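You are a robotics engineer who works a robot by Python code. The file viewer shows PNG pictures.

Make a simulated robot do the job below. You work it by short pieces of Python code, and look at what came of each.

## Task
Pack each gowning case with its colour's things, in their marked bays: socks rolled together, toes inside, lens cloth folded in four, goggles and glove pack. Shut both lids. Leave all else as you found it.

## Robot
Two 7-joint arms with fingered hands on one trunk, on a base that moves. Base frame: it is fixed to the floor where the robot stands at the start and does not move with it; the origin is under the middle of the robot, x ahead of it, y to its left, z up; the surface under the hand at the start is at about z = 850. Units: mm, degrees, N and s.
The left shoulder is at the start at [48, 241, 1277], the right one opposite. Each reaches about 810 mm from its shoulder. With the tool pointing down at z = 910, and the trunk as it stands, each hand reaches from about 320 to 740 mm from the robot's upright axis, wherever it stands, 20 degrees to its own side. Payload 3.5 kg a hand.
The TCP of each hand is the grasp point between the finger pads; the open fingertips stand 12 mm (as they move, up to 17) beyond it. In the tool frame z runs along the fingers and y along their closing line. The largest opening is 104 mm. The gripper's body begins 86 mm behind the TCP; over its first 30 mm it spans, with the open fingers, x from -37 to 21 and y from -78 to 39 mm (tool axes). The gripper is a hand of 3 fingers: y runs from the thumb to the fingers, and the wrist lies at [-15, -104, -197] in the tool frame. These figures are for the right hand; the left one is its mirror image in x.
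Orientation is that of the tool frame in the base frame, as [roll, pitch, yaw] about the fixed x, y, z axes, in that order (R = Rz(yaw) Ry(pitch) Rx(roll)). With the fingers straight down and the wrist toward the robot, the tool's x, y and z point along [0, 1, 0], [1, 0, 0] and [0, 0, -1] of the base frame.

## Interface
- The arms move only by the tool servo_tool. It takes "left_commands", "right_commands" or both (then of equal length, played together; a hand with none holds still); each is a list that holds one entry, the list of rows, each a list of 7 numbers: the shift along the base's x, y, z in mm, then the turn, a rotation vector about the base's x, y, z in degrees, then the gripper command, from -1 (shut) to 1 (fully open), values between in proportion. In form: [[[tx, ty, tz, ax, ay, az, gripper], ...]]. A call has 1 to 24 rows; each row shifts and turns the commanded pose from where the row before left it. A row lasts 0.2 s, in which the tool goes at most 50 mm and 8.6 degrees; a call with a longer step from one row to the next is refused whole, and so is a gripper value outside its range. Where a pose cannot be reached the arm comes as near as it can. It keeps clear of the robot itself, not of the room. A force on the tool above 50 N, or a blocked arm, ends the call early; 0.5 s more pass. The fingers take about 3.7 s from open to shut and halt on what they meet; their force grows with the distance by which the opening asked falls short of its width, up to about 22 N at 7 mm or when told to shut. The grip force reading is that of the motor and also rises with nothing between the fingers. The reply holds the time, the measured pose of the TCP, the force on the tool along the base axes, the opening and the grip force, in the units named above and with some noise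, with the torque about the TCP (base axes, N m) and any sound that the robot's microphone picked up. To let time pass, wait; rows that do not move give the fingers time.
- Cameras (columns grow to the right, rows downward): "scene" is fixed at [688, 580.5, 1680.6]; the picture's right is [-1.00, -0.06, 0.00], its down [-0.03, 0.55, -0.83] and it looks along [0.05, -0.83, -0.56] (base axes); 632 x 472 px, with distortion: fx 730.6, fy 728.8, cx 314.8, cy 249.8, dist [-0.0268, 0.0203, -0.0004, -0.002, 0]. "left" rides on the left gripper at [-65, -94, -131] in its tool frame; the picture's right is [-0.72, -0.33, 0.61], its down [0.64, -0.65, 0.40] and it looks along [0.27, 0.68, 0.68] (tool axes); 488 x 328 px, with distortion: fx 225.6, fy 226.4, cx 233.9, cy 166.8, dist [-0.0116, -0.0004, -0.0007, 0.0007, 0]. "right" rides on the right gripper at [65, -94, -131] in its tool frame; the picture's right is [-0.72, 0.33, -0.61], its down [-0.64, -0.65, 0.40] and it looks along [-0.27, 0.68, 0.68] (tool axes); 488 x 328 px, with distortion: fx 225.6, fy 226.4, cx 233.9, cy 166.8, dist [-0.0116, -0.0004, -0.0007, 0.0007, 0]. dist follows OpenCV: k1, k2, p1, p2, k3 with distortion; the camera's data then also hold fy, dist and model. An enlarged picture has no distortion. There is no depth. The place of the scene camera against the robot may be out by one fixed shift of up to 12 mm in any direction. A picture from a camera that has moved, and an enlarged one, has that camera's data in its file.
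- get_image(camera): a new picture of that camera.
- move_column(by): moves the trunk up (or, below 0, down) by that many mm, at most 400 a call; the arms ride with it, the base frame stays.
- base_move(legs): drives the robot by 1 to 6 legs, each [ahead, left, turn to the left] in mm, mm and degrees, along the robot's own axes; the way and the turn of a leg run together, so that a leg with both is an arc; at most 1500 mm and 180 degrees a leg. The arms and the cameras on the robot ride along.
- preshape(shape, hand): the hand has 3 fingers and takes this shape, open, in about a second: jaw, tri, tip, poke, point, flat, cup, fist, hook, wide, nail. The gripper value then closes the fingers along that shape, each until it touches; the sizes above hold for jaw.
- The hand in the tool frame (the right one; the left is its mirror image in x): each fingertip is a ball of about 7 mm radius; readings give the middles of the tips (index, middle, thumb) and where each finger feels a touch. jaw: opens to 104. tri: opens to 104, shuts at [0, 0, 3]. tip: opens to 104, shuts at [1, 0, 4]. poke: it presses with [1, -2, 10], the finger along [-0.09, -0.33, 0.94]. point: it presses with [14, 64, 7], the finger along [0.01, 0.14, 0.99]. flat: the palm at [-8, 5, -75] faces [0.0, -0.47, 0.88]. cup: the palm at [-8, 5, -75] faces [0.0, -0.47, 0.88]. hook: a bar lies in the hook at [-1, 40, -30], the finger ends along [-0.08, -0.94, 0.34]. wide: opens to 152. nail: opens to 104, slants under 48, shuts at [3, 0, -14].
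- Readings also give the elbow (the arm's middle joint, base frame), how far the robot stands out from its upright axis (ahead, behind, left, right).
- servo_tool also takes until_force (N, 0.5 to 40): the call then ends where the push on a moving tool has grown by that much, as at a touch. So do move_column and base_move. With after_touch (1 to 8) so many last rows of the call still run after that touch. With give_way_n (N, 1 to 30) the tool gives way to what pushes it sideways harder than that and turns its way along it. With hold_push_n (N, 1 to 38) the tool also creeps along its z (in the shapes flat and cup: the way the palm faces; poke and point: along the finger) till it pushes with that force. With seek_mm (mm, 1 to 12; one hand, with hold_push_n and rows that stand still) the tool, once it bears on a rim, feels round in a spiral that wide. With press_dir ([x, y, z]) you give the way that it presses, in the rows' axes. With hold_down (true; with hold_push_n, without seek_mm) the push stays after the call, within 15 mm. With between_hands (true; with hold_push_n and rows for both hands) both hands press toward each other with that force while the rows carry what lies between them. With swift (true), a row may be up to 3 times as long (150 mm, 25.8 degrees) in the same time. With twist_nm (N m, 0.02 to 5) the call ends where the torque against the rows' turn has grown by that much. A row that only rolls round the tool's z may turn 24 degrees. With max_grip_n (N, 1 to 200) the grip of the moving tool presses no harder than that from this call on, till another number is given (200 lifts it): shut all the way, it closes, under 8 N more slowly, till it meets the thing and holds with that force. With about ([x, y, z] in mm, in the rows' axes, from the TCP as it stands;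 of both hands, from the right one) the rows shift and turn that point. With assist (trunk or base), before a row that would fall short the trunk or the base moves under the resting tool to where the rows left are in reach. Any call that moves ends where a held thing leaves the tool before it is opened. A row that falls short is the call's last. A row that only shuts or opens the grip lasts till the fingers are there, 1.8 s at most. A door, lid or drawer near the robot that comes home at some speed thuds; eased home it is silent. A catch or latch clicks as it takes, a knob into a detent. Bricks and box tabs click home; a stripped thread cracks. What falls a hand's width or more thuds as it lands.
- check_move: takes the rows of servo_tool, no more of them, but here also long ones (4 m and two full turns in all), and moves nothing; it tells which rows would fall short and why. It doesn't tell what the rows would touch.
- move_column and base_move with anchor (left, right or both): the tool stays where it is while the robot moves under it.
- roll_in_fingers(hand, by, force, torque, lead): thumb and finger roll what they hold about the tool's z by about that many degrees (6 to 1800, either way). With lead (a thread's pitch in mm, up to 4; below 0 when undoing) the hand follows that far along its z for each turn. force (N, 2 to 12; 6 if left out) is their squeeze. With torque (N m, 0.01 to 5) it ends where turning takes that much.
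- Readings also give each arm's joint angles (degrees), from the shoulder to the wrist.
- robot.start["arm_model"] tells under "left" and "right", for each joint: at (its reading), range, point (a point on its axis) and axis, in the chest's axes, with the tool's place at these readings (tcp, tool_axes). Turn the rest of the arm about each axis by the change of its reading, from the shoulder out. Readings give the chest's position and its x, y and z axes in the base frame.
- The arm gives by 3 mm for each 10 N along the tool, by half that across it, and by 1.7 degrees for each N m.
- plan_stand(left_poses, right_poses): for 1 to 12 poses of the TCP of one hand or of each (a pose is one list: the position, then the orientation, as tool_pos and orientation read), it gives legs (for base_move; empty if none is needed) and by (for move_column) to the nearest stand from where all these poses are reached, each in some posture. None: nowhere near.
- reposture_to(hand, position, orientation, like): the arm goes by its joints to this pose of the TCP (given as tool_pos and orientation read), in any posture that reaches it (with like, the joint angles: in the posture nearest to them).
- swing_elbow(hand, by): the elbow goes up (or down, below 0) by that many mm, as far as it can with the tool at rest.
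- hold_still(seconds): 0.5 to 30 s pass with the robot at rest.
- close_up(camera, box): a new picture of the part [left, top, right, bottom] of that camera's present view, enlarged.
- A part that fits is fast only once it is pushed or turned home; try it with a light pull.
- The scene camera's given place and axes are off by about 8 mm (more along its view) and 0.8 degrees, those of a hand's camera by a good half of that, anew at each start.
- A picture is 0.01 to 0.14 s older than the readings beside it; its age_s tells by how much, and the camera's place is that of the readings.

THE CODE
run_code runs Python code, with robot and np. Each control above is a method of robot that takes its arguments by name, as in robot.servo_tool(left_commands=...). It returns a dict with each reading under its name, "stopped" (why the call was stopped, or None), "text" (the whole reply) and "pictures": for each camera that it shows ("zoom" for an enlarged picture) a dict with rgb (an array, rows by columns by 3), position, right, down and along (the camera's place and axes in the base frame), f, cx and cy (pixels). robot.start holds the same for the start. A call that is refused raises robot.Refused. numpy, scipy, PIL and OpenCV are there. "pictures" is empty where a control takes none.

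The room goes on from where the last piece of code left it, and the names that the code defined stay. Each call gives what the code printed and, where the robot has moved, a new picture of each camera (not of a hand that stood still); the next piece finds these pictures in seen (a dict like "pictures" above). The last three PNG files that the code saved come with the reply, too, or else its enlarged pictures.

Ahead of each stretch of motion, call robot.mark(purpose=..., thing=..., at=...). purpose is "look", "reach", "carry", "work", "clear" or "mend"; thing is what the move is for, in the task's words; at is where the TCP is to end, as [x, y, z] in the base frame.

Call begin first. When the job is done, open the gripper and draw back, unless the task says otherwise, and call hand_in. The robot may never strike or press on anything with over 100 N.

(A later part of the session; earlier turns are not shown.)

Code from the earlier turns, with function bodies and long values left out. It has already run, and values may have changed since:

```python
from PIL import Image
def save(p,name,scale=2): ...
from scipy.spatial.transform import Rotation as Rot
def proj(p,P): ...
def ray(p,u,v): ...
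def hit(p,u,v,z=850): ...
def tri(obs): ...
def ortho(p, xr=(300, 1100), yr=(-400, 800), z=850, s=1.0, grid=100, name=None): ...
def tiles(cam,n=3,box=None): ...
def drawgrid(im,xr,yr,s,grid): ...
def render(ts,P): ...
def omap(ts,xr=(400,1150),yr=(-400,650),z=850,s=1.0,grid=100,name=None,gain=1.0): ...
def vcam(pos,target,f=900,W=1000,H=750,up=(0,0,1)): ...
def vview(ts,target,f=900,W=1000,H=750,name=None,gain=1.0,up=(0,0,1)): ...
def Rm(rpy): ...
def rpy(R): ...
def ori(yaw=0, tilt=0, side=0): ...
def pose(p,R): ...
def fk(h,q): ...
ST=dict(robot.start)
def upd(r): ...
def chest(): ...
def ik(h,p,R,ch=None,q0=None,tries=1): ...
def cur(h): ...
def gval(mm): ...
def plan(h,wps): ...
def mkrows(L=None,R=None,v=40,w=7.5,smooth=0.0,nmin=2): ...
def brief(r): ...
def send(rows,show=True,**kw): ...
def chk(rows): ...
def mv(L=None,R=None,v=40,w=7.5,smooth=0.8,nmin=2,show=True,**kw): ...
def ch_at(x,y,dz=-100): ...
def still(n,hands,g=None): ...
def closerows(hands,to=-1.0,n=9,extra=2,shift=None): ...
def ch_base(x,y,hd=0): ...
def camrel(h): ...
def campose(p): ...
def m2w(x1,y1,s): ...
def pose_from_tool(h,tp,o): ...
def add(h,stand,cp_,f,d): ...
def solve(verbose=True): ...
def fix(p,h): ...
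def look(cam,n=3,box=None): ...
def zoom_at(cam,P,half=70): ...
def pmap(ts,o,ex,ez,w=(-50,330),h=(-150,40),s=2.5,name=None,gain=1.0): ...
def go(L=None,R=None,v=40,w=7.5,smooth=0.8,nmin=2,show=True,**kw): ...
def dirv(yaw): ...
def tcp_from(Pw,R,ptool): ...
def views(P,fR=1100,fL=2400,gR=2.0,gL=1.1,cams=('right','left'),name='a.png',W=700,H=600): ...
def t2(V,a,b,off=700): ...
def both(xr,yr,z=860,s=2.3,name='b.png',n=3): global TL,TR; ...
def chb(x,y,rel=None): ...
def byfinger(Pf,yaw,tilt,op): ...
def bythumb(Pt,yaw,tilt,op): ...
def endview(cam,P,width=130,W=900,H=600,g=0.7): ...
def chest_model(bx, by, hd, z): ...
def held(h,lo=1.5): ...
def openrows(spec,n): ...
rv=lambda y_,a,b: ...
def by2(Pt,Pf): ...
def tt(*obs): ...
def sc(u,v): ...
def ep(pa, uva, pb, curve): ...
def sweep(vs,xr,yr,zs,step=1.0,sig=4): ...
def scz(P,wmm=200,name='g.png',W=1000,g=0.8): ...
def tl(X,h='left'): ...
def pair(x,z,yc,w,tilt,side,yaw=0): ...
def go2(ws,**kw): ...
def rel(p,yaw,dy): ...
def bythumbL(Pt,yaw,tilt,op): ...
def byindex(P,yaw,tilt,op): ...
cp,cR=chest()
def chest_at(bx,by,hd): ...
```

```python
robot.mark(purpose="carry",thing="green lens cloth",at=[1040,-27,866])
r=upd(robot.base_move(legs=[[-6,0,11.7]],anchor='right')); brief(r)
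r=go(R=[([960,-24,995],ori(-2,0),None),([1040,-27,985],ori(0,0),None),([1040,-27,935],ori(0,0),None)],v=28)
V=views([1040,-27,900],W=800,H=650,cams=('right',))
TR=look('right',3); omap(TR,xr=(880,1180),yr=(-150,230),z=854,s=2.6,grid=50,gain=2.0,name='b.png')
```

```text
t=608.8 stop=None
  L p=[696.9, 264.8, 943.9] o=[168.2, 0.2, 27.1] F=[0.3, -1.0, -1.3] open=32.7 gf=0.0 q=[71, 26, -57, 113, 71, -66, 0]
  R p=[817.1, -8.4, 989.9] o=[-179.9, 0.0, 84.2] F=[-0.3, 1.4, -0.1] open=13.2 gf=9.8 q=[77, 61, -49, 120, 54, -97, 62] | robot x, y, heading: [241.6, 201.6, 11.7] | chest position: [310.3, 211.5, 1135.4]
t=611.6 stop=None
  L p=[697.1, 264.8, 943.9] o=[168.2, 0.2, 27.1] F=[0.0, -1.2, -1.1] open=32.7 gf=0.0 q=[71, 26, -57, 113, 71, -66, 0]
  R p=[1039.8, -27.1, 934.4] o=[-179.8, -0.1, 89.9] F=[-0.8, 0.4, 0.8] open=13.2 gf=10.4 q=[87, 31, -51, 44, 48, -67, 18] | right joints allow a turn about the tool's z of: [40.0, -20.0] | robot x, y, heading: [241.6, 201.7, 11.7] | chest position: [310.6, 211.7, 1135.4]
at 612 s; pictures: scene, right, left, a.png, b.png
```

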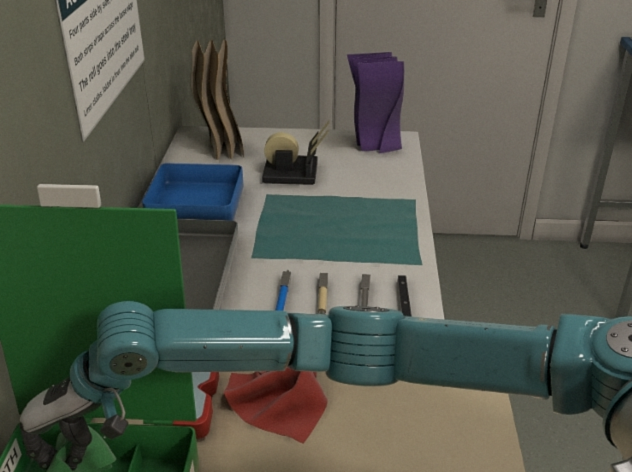

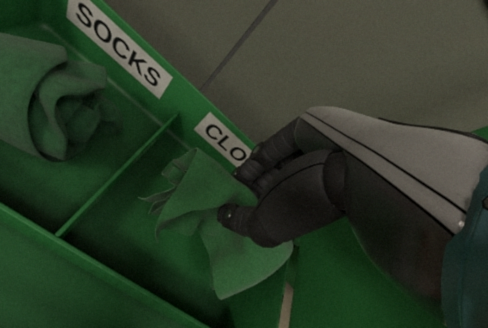

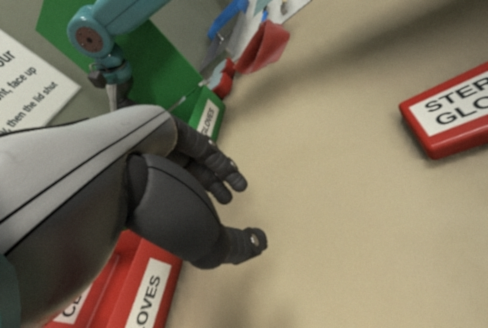

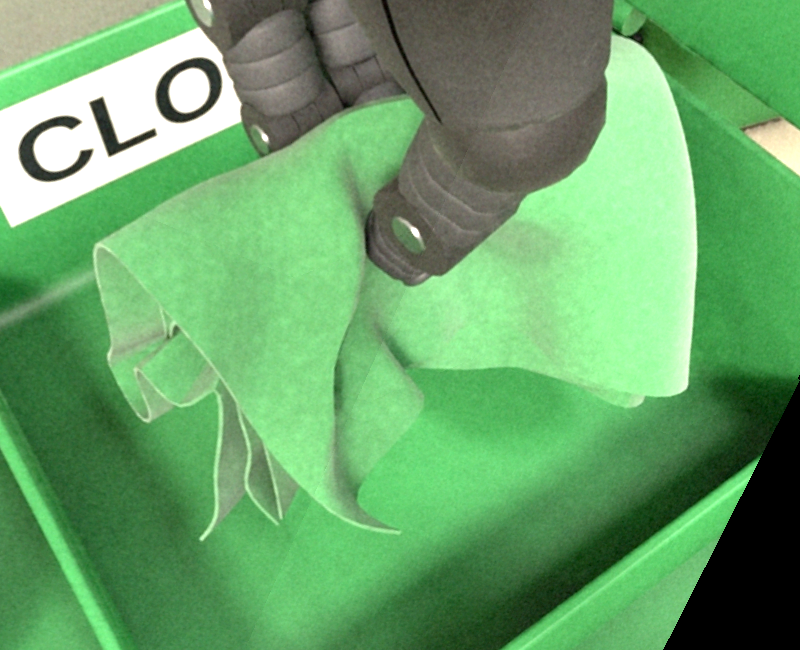

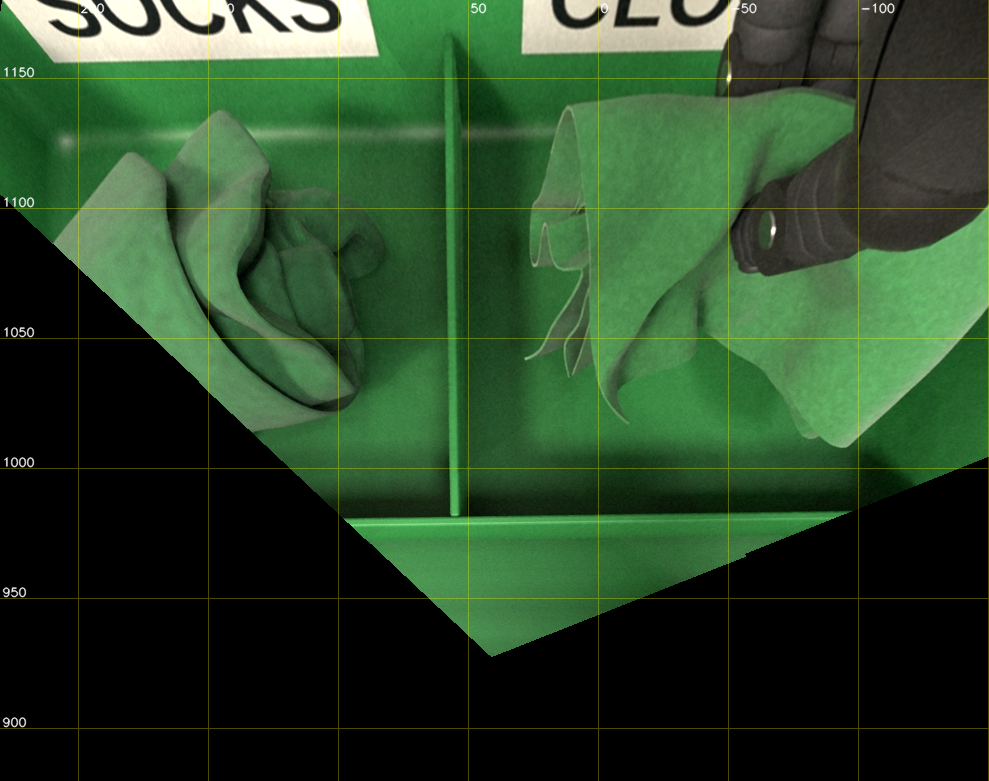

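```python
S=scz([1040,-27,915],wmm=200,name='g.png')
print(proj(S,np.array([[1040,-27,934],[1040,-27,854],[1100,-27,854],[980,-27,854]],float)).round(0))
```

```text
[[483. 670.]
 [561. 949.]
 [255. 933.]
 [868. 964.]]
at 612 s; pictures: g.png
```

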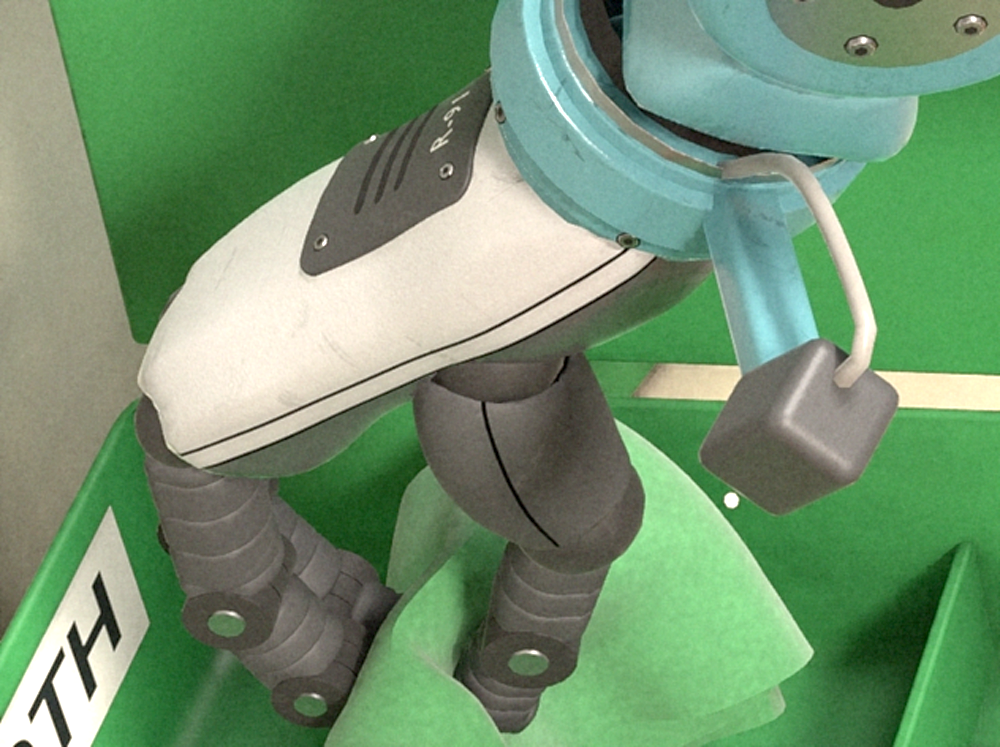

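```python
r=go(R=[([1037,-26,905],ori(0,0),None),([1043,-26,884],ori(0,0),None),([1051,-26,873],ori(0,0),None)],v=12)
V=views([1045,-26,865],W=900,H=700,cams=('right',))
```

```text
t=613.5 stop=None
  L p=[696.8, 264.6, 944.1] o=[168.2, 0.2, 27.1] F=[0.2, -1.2, -0.9] open=32.7 gf=0.1 q=[71, 26, -57, 113, 71, -66, 0]
  R p=[1050.7, -26.7, 874.6] o=[179.6, 0.3, 89.9] F=[-0.9, 0.6, 1.8] open=13.2 gf=9.6 q=[85, 27, -54, 34, 49, -57, 16] | right joints allow a turn about the tool's z of: [30.0, -10.0] | robot x, y, heading: [241.6, 201.7, 11.7] | chest position: [310.2, 211.5, 1135.1]
at 614 s; pictures: scene, right, a.png
```

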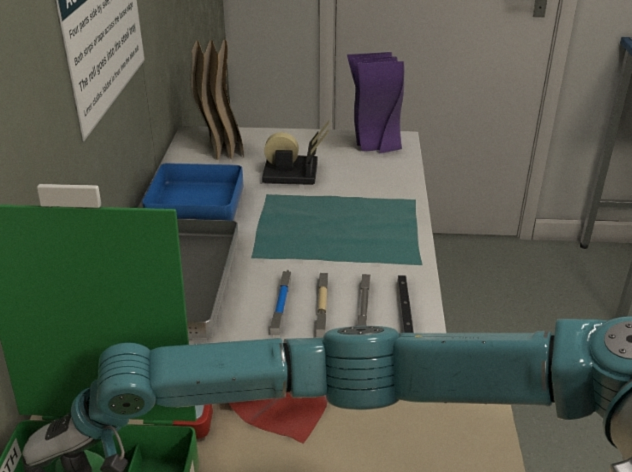

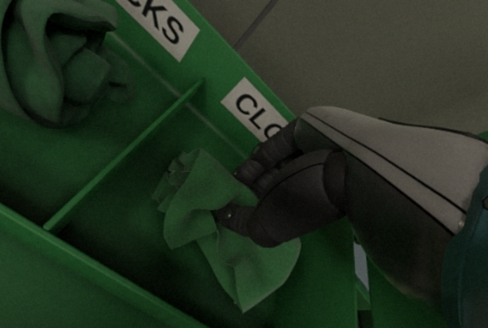

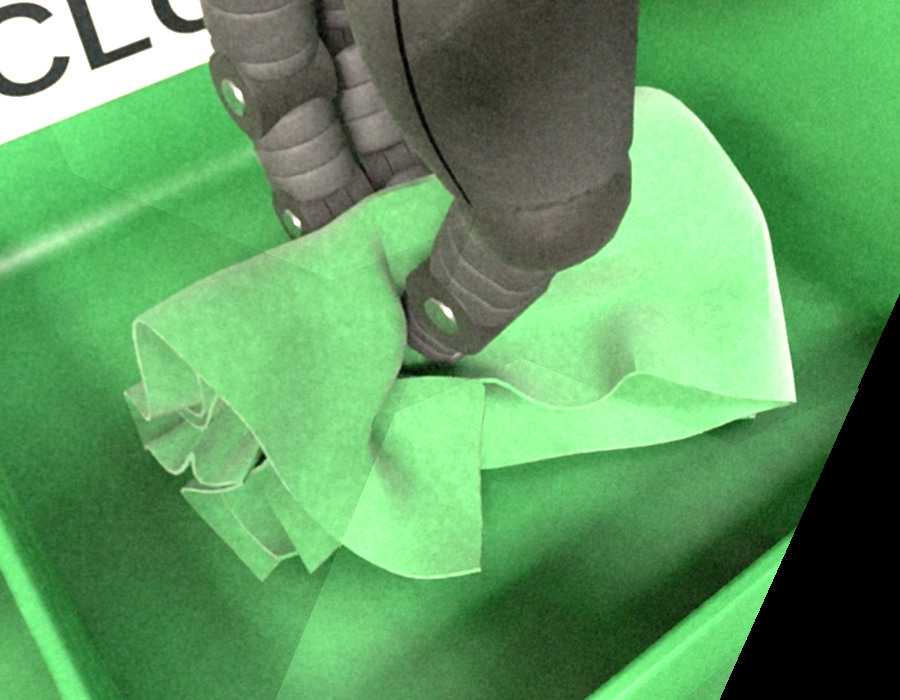

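```python
robot.mark(purpose="work",thing="green lens cloth",at=[1051,-26,866])
r=send(still(4,['right']),hold_push_n=5,press_dir=[0,0,-1])
r=send(openrows({'right':(46,[0,0,0],[0,0,0])},6),hold_push_n=5,press_dir=[0,0,-1])
V=views([1045,-26,860],W=900,H=700,cams=('right',))
```

```text
t=614.6 stop=None
  L p=[696.8, 264.7, 944.0] o=[168.2, 0.2, 27.1] F=[0.4, -1.2, -0.9] open=32.7 gf=0.1 q=[71, 26, -57, 113, 71, -66, 0]
  R p=[1050.8, -26.5, 871.2] o=[179.7, 0.4, 89.9] F=[-1.2, 0.9, 1.4] open=13.0 gf=9.6 q=[84, 27, -54, 33, 48, -56, 15] | left_mean force: [0.27, -1.14, -0.99] | right_mean force: [-1.33, 0.25, 1.73] | right joints allow a turn about the tool's z of: [30.0, -10.0] | robot x, y, heading: [241.6, 201.7, 11.7] | chest position: [310.3, 211.6, 1135.1]
t=618.5 stop=None
  L p=[696.7, 264.9, 944.1] o=[168.2, 0.2, 27.1] F=[0.1, -1.5, -1.2] open=32.7 gf=0.0 q=[71, 26, -57, 113, 71, -66, 0]
  R p=[1051.4, -26.3, 866.3] o=[179.6, 0.3, 89.9] F=[-0.6, 0.2, 3.0] open=41.9 gf=7.0 q=[84, 26, -54, 32, 49, -55, 15] | left_mean force: [0.3, -1.15, -1.02] | right_mean force: [-0.66, 0.37, 4.6] | right joints allow a turn about the tool's z of: [30.0, -10.0] | robot x, y, heading: [241.6, 201.7, 11.7] | chest position: [310.1, 211.8, 1135.1]
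at 619 s; pictures: scene, right, a.png
```

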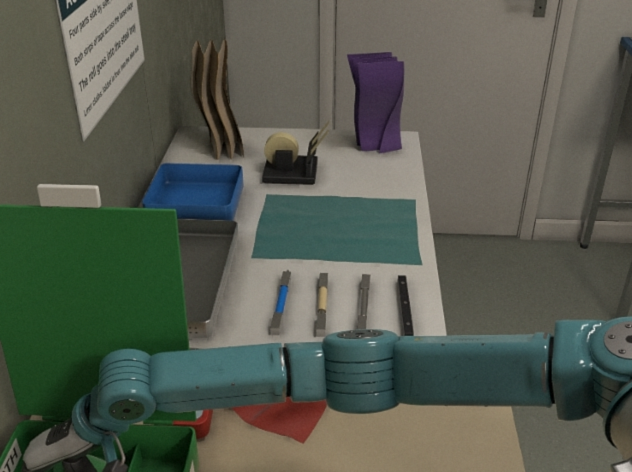

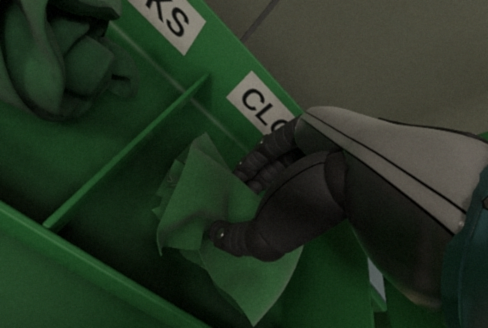

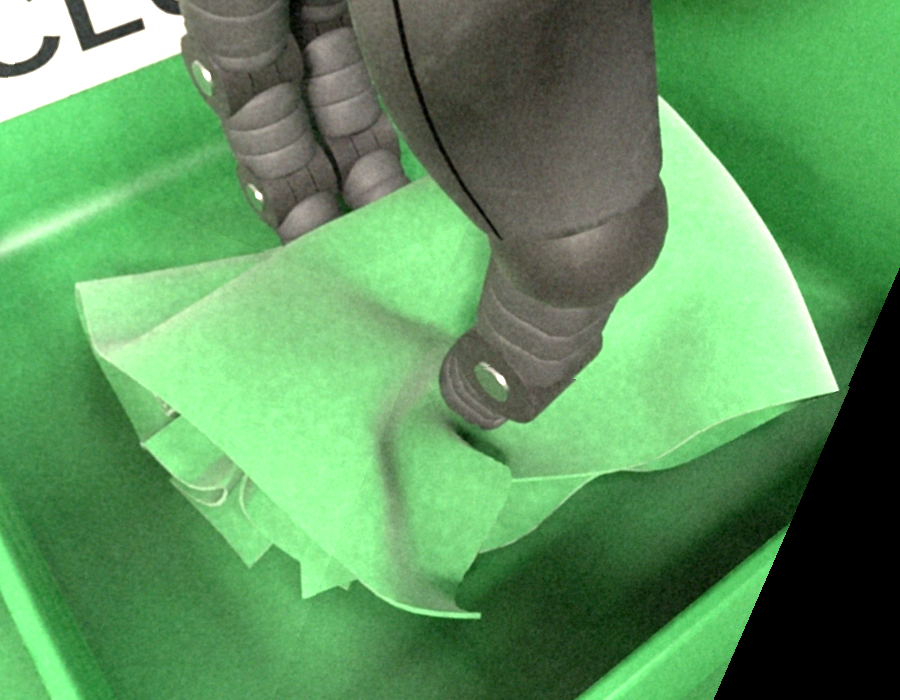

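```python
r=send(openrows({'right':(74,[0,0,0],[0,0,0])},6),hold_push_n=5,press_dir=[0,0,-1])
V=views([1045,-26,858],W=900,H=700,cams=('right',))
TR=look('right',3); omap(TR,xr=(950,1150),yr=(-120,80),z=858,s=4.5,grid=50,gain=2.6,name='b.png')
```

```text
t=621.9 stop=None
  L p=[696.2, 264.8, 944.3] o=[168.2, 0.1, 27.1] F=[-0.3, -1.0, -1.4] open=32.7 gf=0.0 q=[71, 26, -57, 113, 71, -66, 0]
  R p=[1049.5, -25.9, 866.0] o=[179.9, 0.3, 89.9] F=[-2.8, 0.2, 6.4] open=66.8 gf=4.0 q=[84, 26, -54, 32, 49, -56, 15] | left_mean force: [0.19, -1.25, -1.04] | right_mean force: [-1.1, 0.13, 4.6] | right joints allow a turn about the tool's z of: [30.0, -10.0] | robot x, y, heading: [241.5, 201.7, 11.7] | chest position: [309.5, 211.9, 1135.2]
at 622 s; pictures: scene, right, a.png, b.png
```

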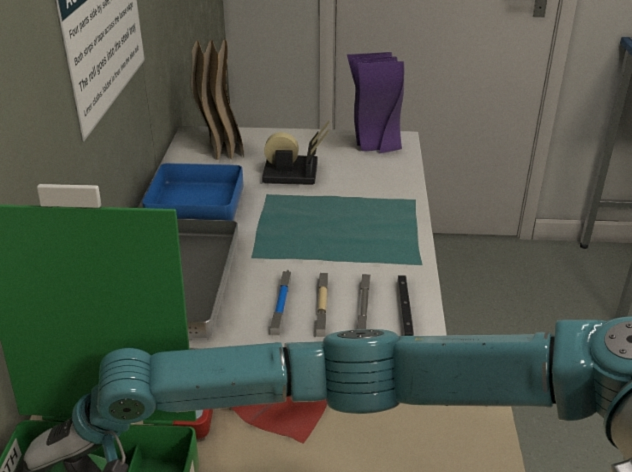

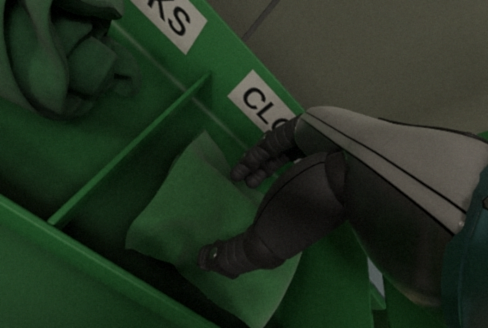

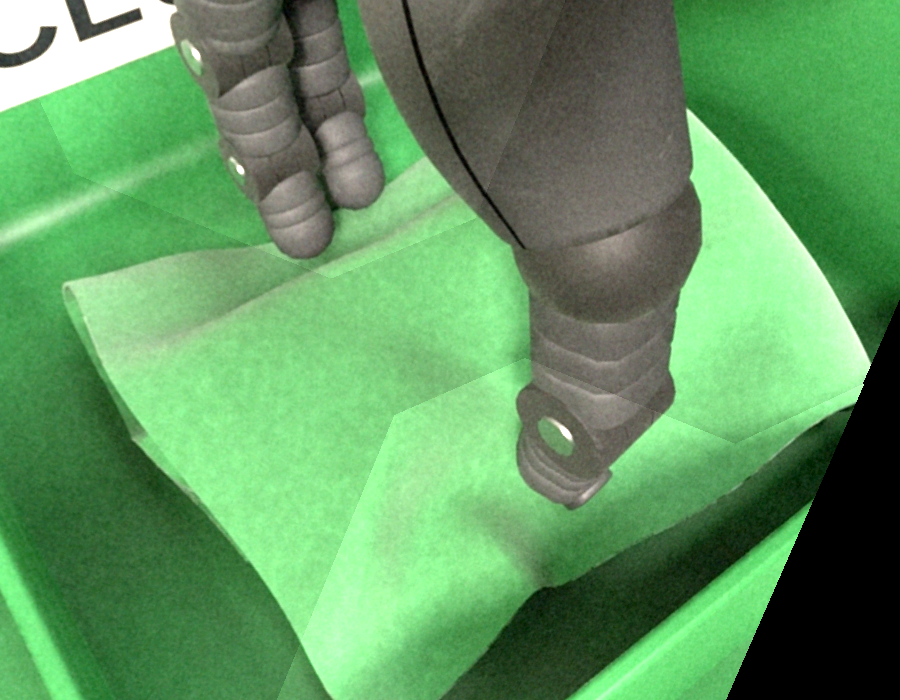

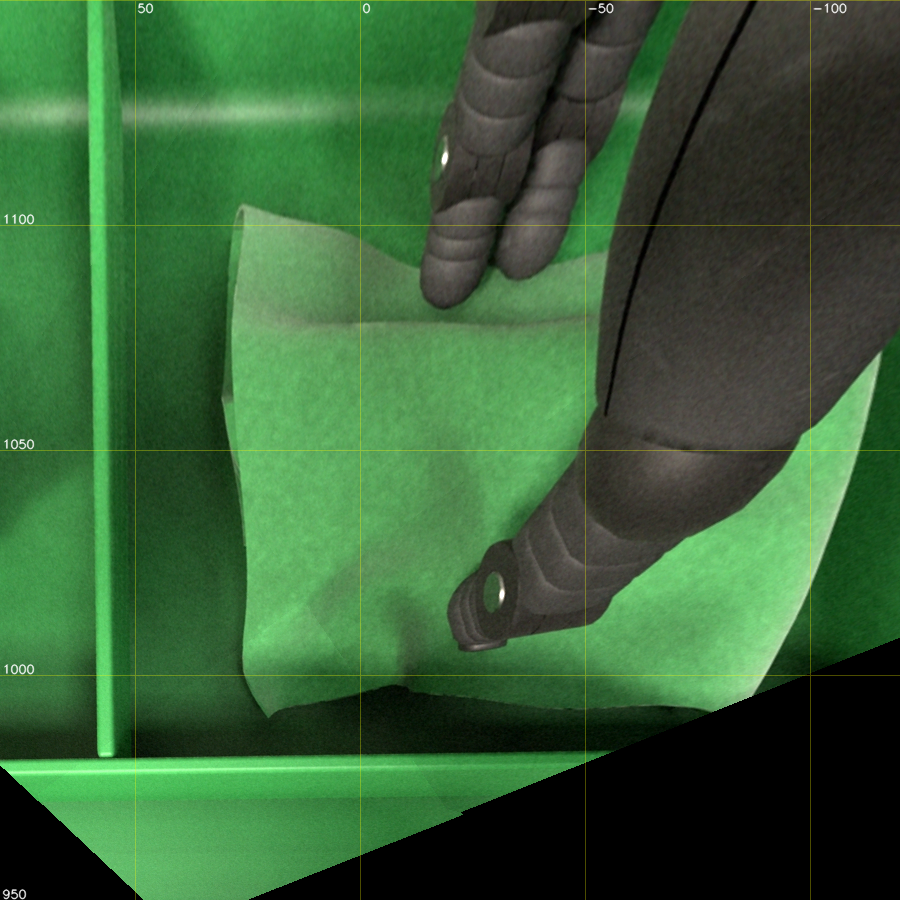

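```python
robot.mark(purpose="clear",thing="green lens cloth",at=[1035,10,945])
r=go(R=[([1049,-26,895],ori(0,0),70),([1035,10,948],ori(0,0),60)],v=25)
V=views([1045,-26,860],W=1100,H=850,cams=('right',))
TR=look('right',3); omap(TR,xr=(950,1150),yr=(-120,220),z=860,s=4,grid=50,gain=2.6,name='b.png')
S=scz([1045,-60,870],wmm=200,name='g.png')
```

```text
t=623.5 stop=None
  L p=[697.0, 264.7, 943.9] o=[168.2, 0.2, 27.1] F=[0.1, -1.2, -0.8] open=32.7 gf=0.1 q=[71, 26, -57, 113, 71, -66, 0]
  R p=[1036.6, 9.3, 944.9] o=[179.9, -0.1, 90.3] F=[0.3, 0.7, -0.9] open=60.4 gf=0.0 q=[88, 29, -53, 47, 46, -69, 23] | right joints allow a turn about the tool's z of: [40.0, -30.0] | robot x, y, heading: [241.6, 201.6, 11.7] | chest position: [310.6, 211.6, 1135.1]
at 624 s; pictures: scene, right, a.png, b.png, g.png
```

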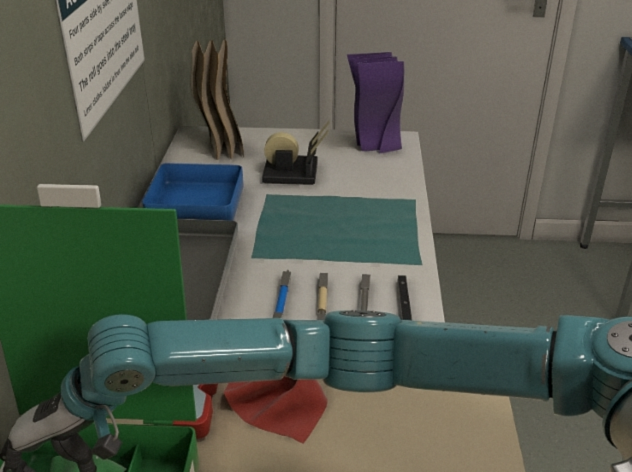

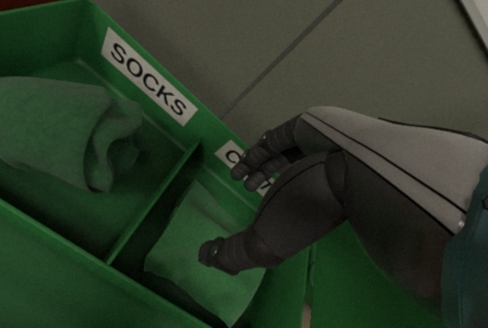

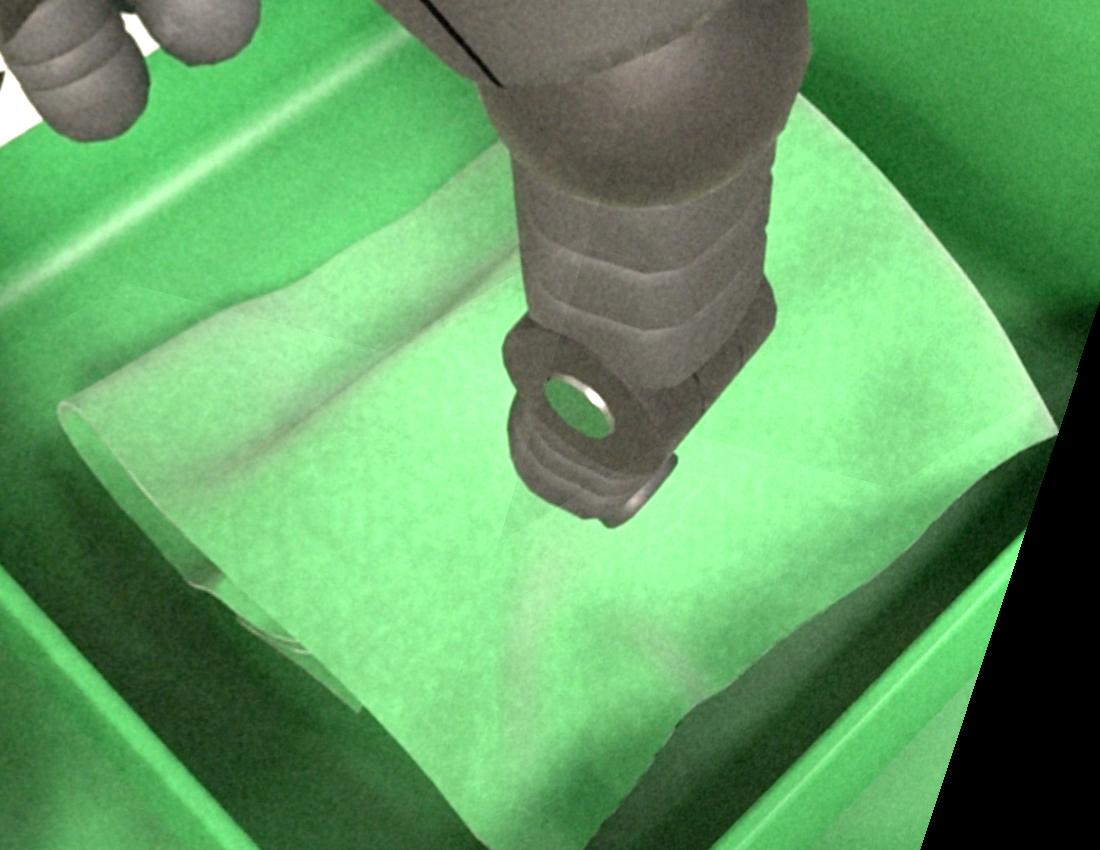

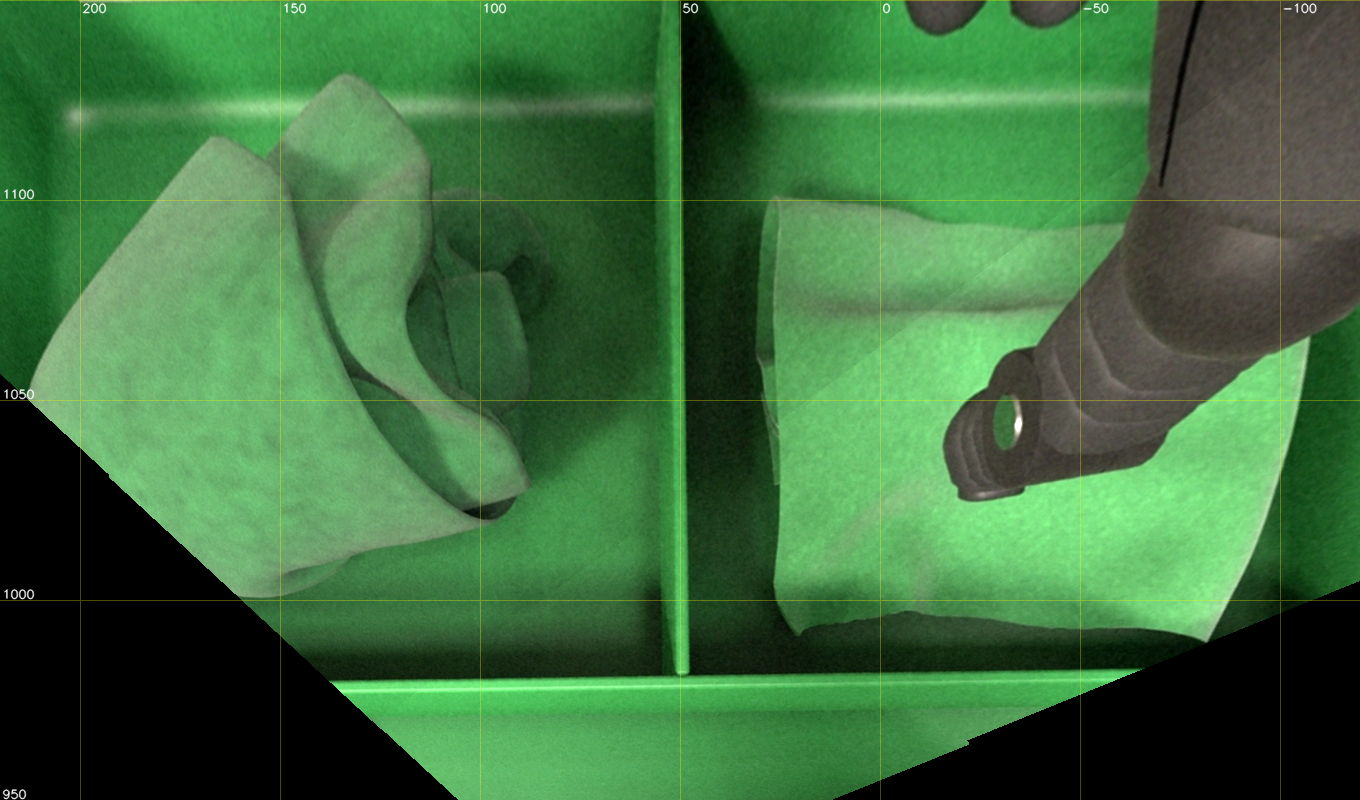

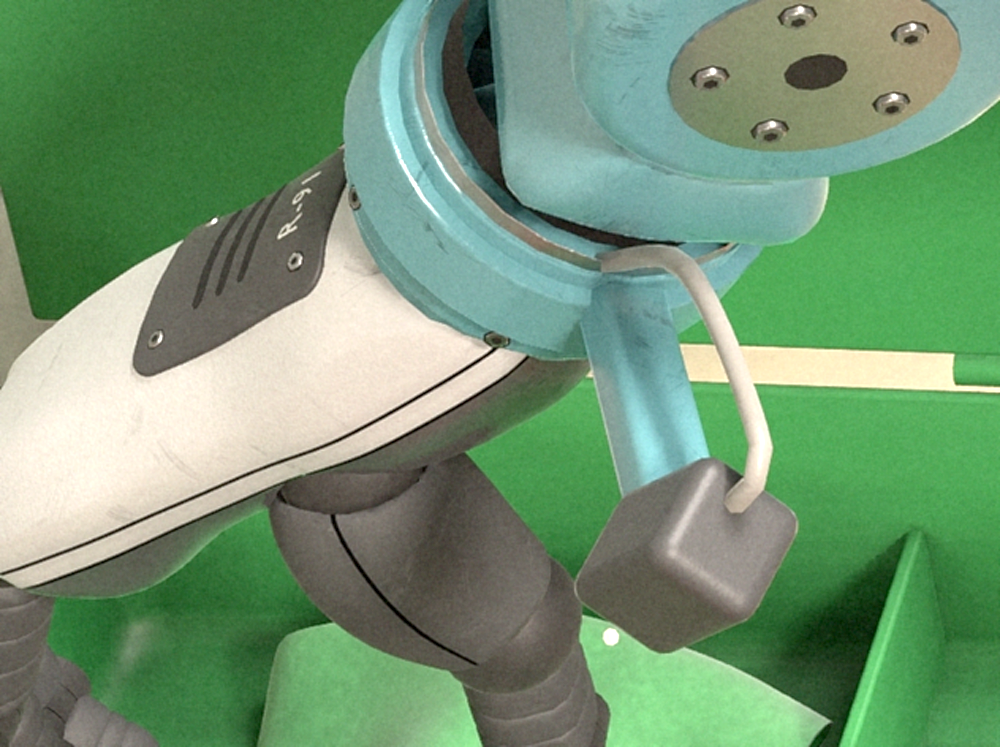

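```python
v=endview('right',[1048,25,862],width=130,W=1400,H=1000,g=0.6); Image.fromarray(v['rgb']).save('a.png'); VA=v
print(v['position'])
```

```text
[ 941.4   73.4 1074.3]
at 624 s; pictures: a.png
```

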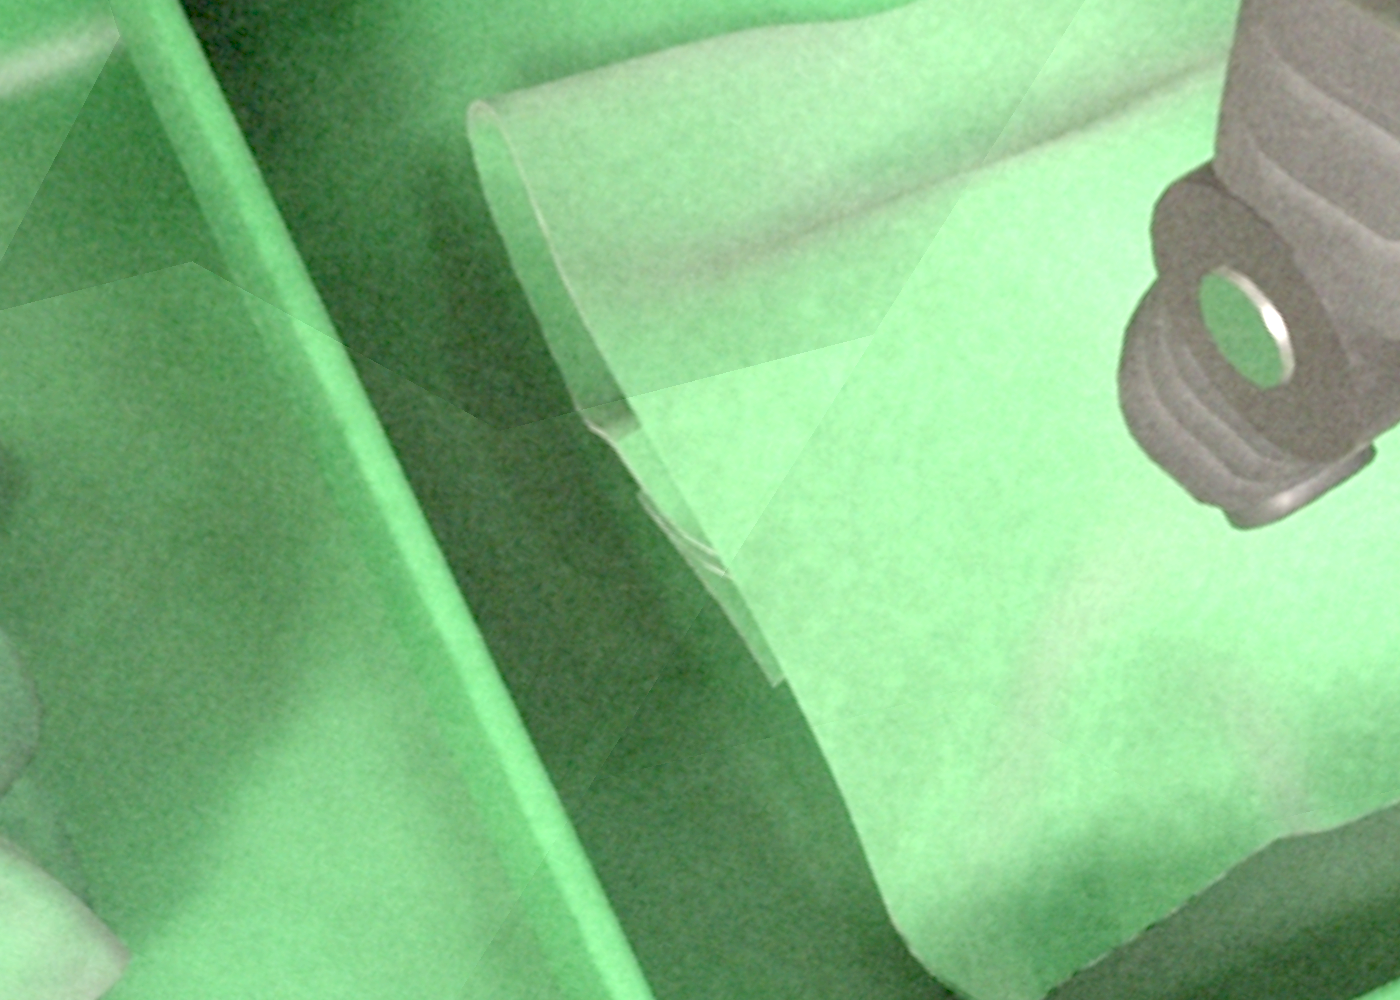

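```python
VA2=endview('right',[1045,-25,865],width=200,W=1200,H=900,g=0.7)
robot.mark(purpose="reach",thing="green socks",at=[1015,85,955])
r=go(R=[([1015,85,955],ori(0,0),30)],v=30)
VB=endview('right',[1048,25,865],width=130,W=1400,H=1000,g=0.6); Image.fromarray(VB['rgb']).save('a.png')
VB2=endview('right',[1045,-25,865],width=200,W=1200,H=900,g=0.7); Image.fromarray(np.hstack([VA2['rgb'],VB2['rgb']])).save('b.png')
S=scz([1045,-60,870],wmm=200,name='g.png')
```

```text
t=624.8 stop=None
  L p=[697.1, 264.7, 943.9] o=[168.2, 0.2, 27.1] F=[0.4, -1.4, -0.8] open=32.7 gf=0.1 q=[71, 26, -57, 113, 71, -66, 0]
  R p=[1015.4, 85.5, 954.3] o=[179.8, -0.1, 89.8] F=[-0.2, 0.2, -0.3] open=35.7 gf=4.5 q=[88, 24, -54, 55, 41, -75, 34] | right joints allow a turn about the tool's z of: [40.0, -50.0] | robot x, y, heading: [241.6, 201.6, 11.7] | chest position: [310.6, 211.6, 1135.1]
at 625 s; pictures: scene, right, a.png, g.png
```

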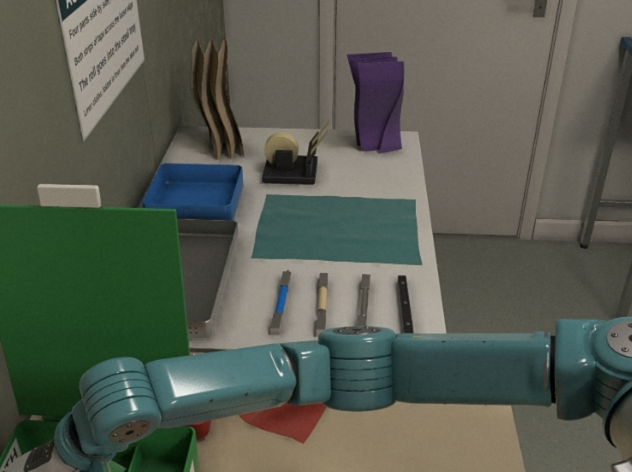

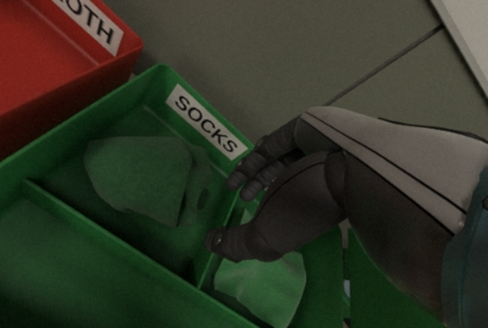

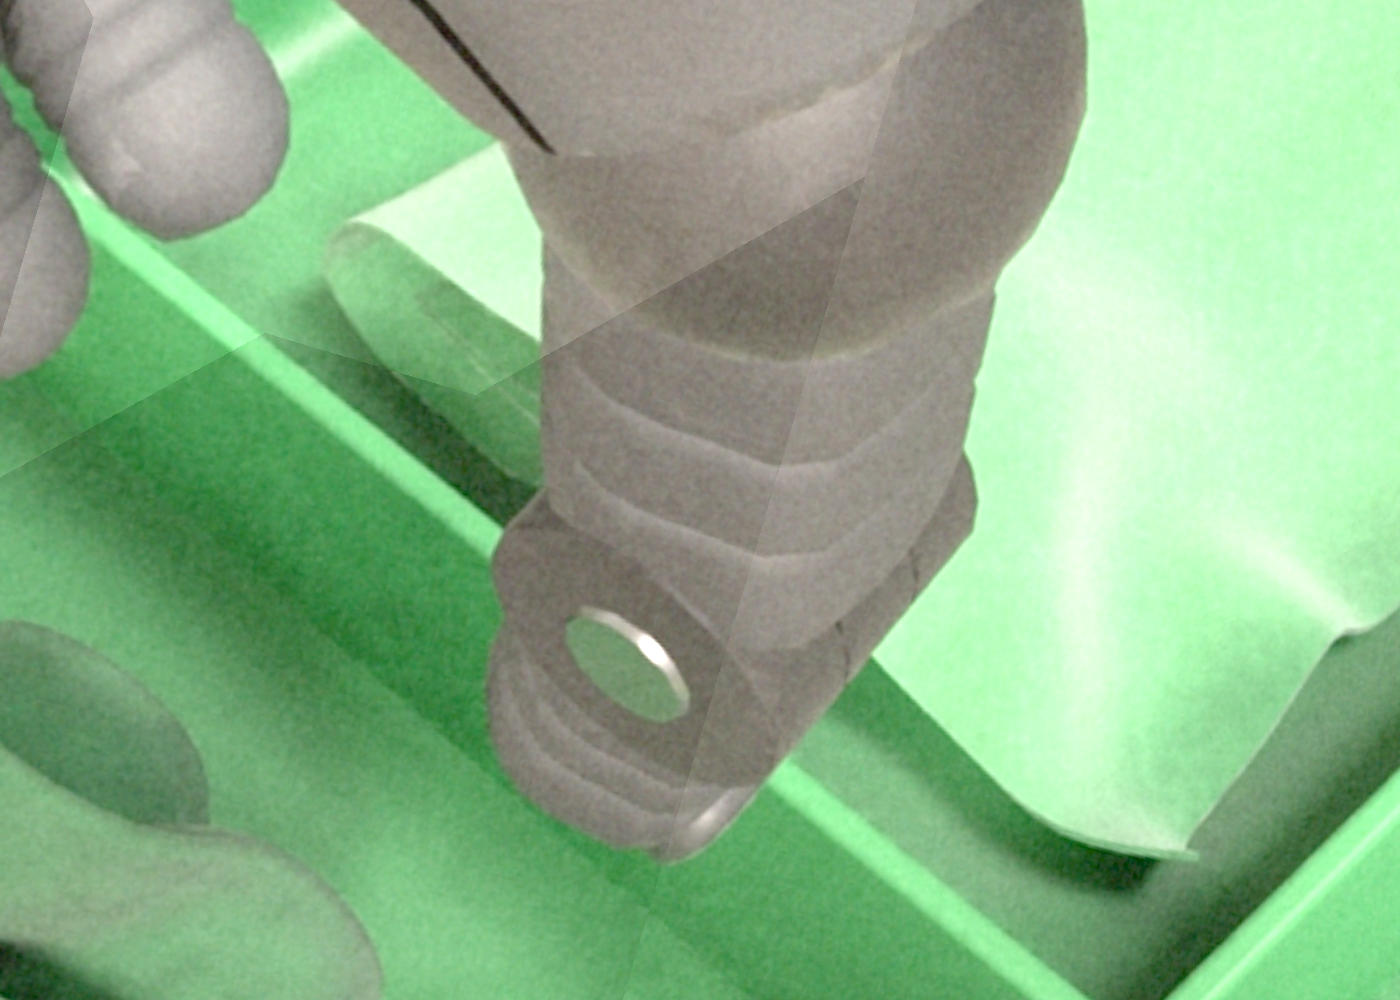

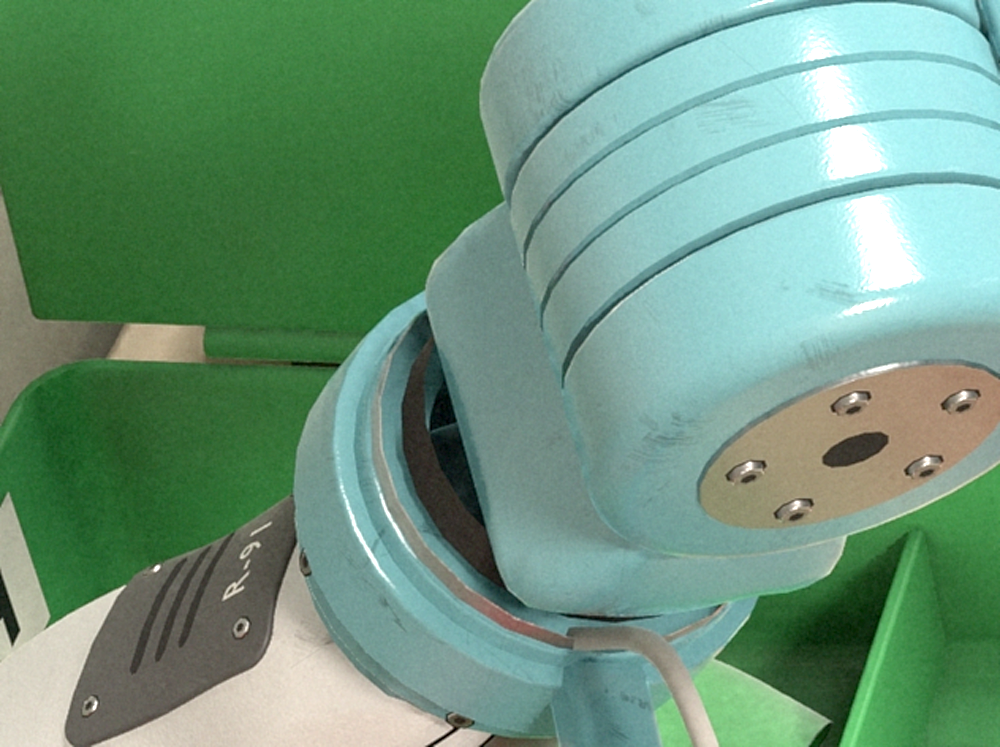

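```python
print('fold top',tt((VA,481,102),(VB,350,223)))
Image.fromarray(np.hstack([VA2['rgb'],VB2['rgb']])).resize((2000,750)).save('b.png')
```

```text
fold top ([1093.3, 28.1, 870.4], array([0.4, 0.4]))
at 625 s; pictures: b.png
```

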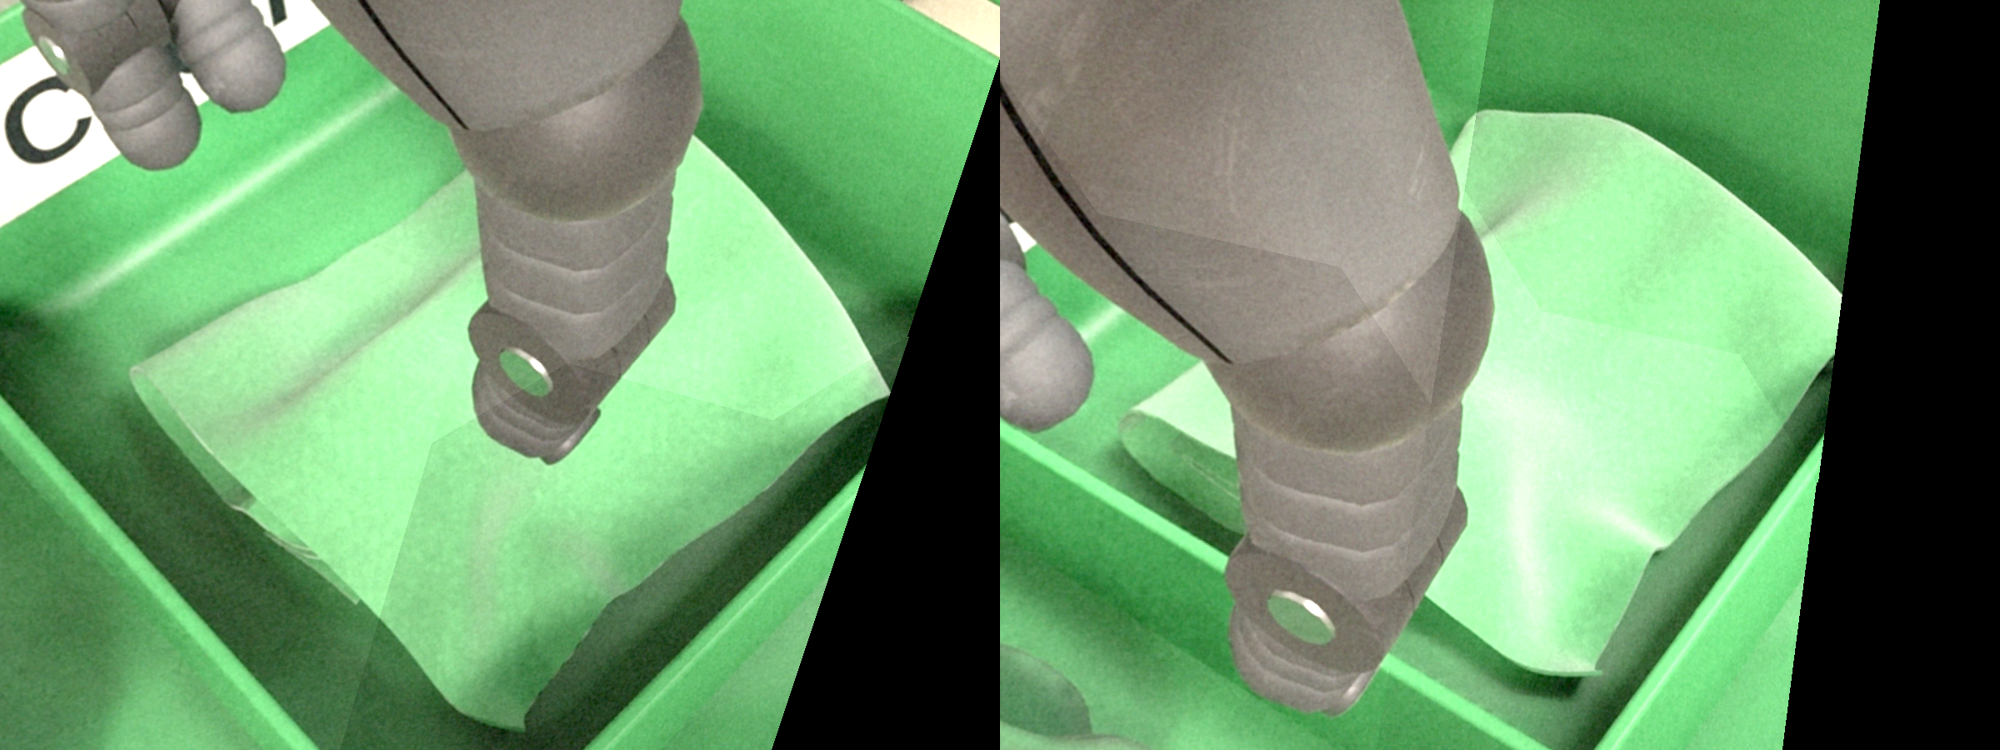

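```python
k=1.2
def pA(u,v): return (VA2,u*k,v*k)
def pB(u,v): return (VB2,(u-1000)*k,v*k)
print('near-left corner',tt(pA(525,730),pB(1602,672)))
print('notch',tt(pA(610,602),pB(1655,550)))
print('fold top',tt(pA(136,367),pB(1135,412)))
print('far right corner',tt(pB(1478,112),(S,287,637)) )
print(hit(VA,777,684,855), hit(VA,640,492,857), hit(VA,585,420,858))
```

```text
near-left corner ([990.4, 21.5, 864.0], array([0.4, 0.4]))
notch ([996.5, -5.6, 864.4], array([0.4, 0.4]))
fold top ([1092.3, 28.0, 871.0], array([0., 0.]))
far right corner ([1090.0, -78.4, 878.5], array([0.8, 0.8]))
[1030.9   24.9  855. ] [1053.7   28.7  857. ] [1062.6   30.5  858. ]
at 625 s; pictures: none, as the robot has not moved
```

```python
import os,glob
print(sorted(glob.glob('*.png'))[:80])
for n,v in list(globals().items()):
    try:
        items=v if isinstance(v,list) else ([v] if isinstance(v,dict) and 'rgb' in v else (list(v.values()) if isinstance(v,dict) else []))
        for it in items[:9]:
            if isinstance(it,dict) and 'rgb' in it and np.array(it['along'])[0]<-0.0:
                print(n,np.round(it['position']),np.round(it['along'],2)); break
    except Exception as e: pass
for bx,by,hd in [(241.5,201.7,11.7),(250,201.7,11.7),(241.5,201.7,17),(245,201.7,20),(241.5,201.7,22)]:
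    ch=chest_at(bx,by,hd)
    out=[]
    for p,R in [([1077,-26,866],ori(0,0)),([1077,-26,866],ori(0,4)),([1084,-26,866],ori(0,0)),([1084,-26,866],ori(0,4)),([1084,-26,866],ori(0,8))]:
        e,q,el=ik('right',p,R,ch); out.append((round(float(e),1),int(q[3])))
    print(bx,by,hd,out)
print(robot.start['text'][:3000])
```

```text
['a.png', 'a0.png', 'b.png', 'c.png', 'e.png', 'e2.png', 'g.png', 'g0.png']
c2 [ 528.  258. 1302.] [-0.3 -0.2 -0.9]
241.5 201.7 11.7 [(12.0, 11), (2.8, 11), (17.2, 11), (8.1, 11), (0.1, 18)]
250 201.7 11.7 [(5.7, 11), (0.0, 25), (10.9, 11), (1.7, 11), (0.0, 31)]
241.5 201.7 17 [(0.1, 22), (0.0, 37), (3.0, 11), (0.0, 30), (0.0, 41)]
245 201.7 20 [(0.0, 38), (0.0, 47), (0.0, 32), (0.0, 42), (0.0, 50)]
241.5 201.7 22 [(0.0, 40), (0.0, 49), (0.0, 34), (0.0, 44), (0.0, 51)]
clock: 0.0
left_tool_pos: [552.0, 131.1, 1212.5]
left_orientation: [-179.9, 0.0, 90.0]
left_force: [0.0, 0.0, 0.0]
left_moment: [0.0, 0.0, 0.0]
left_opening: 103.6
left_grip_force: 0.1
left_shape: jaw
left_fingertips: [[-5.3, 57.7, 2.9], [10.9, 58.9, 4.1], [-0.3, -59.2, 1.3]]
left_joint angles: [93.8, 29.2, -63.7, 95.7, 58.3, -97.9, 56.7]
left_elbow: [324.0, 365.0, 1287.0]
right_tool_pos: [422.5, -285.2, 1317.8]
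right_orientation: [179.9, -0.1, 90.1]
right_force: [0.0, 0.0, 0.0]
right_moment: [0.0, 0.0, 0.0]
right_opening: 103.6
right_grip_force: 0.1
right_shape: jaw
right_fingertips: [[5.8, 58.0, 3.3], [-10.9, 59.8, 3.7], [0.4, -59.5, 1.7]]
right_joint angles: [126.4, 63.0, -78.7, 114.0, -89.3, 97.1, -129.2]
right_elbow: [182.0, -497.0, 1368.0]
trunk travel left (down, up): [-373.0, 381.0]
robot x, y, heading: [-0.1, -0.6, 0.3]
stands out: [630.0, 240.0, 440.0, 560.0]
chest position: [27.6, 0.0, 1278.7]
chest axes: [[0.9971, 0.0, -0.0766], [0.0, 1.0, 0.0], [0.0766, 0.0, 0.9971]]
at 625 s; pictures: none, as the robot has not moved
```

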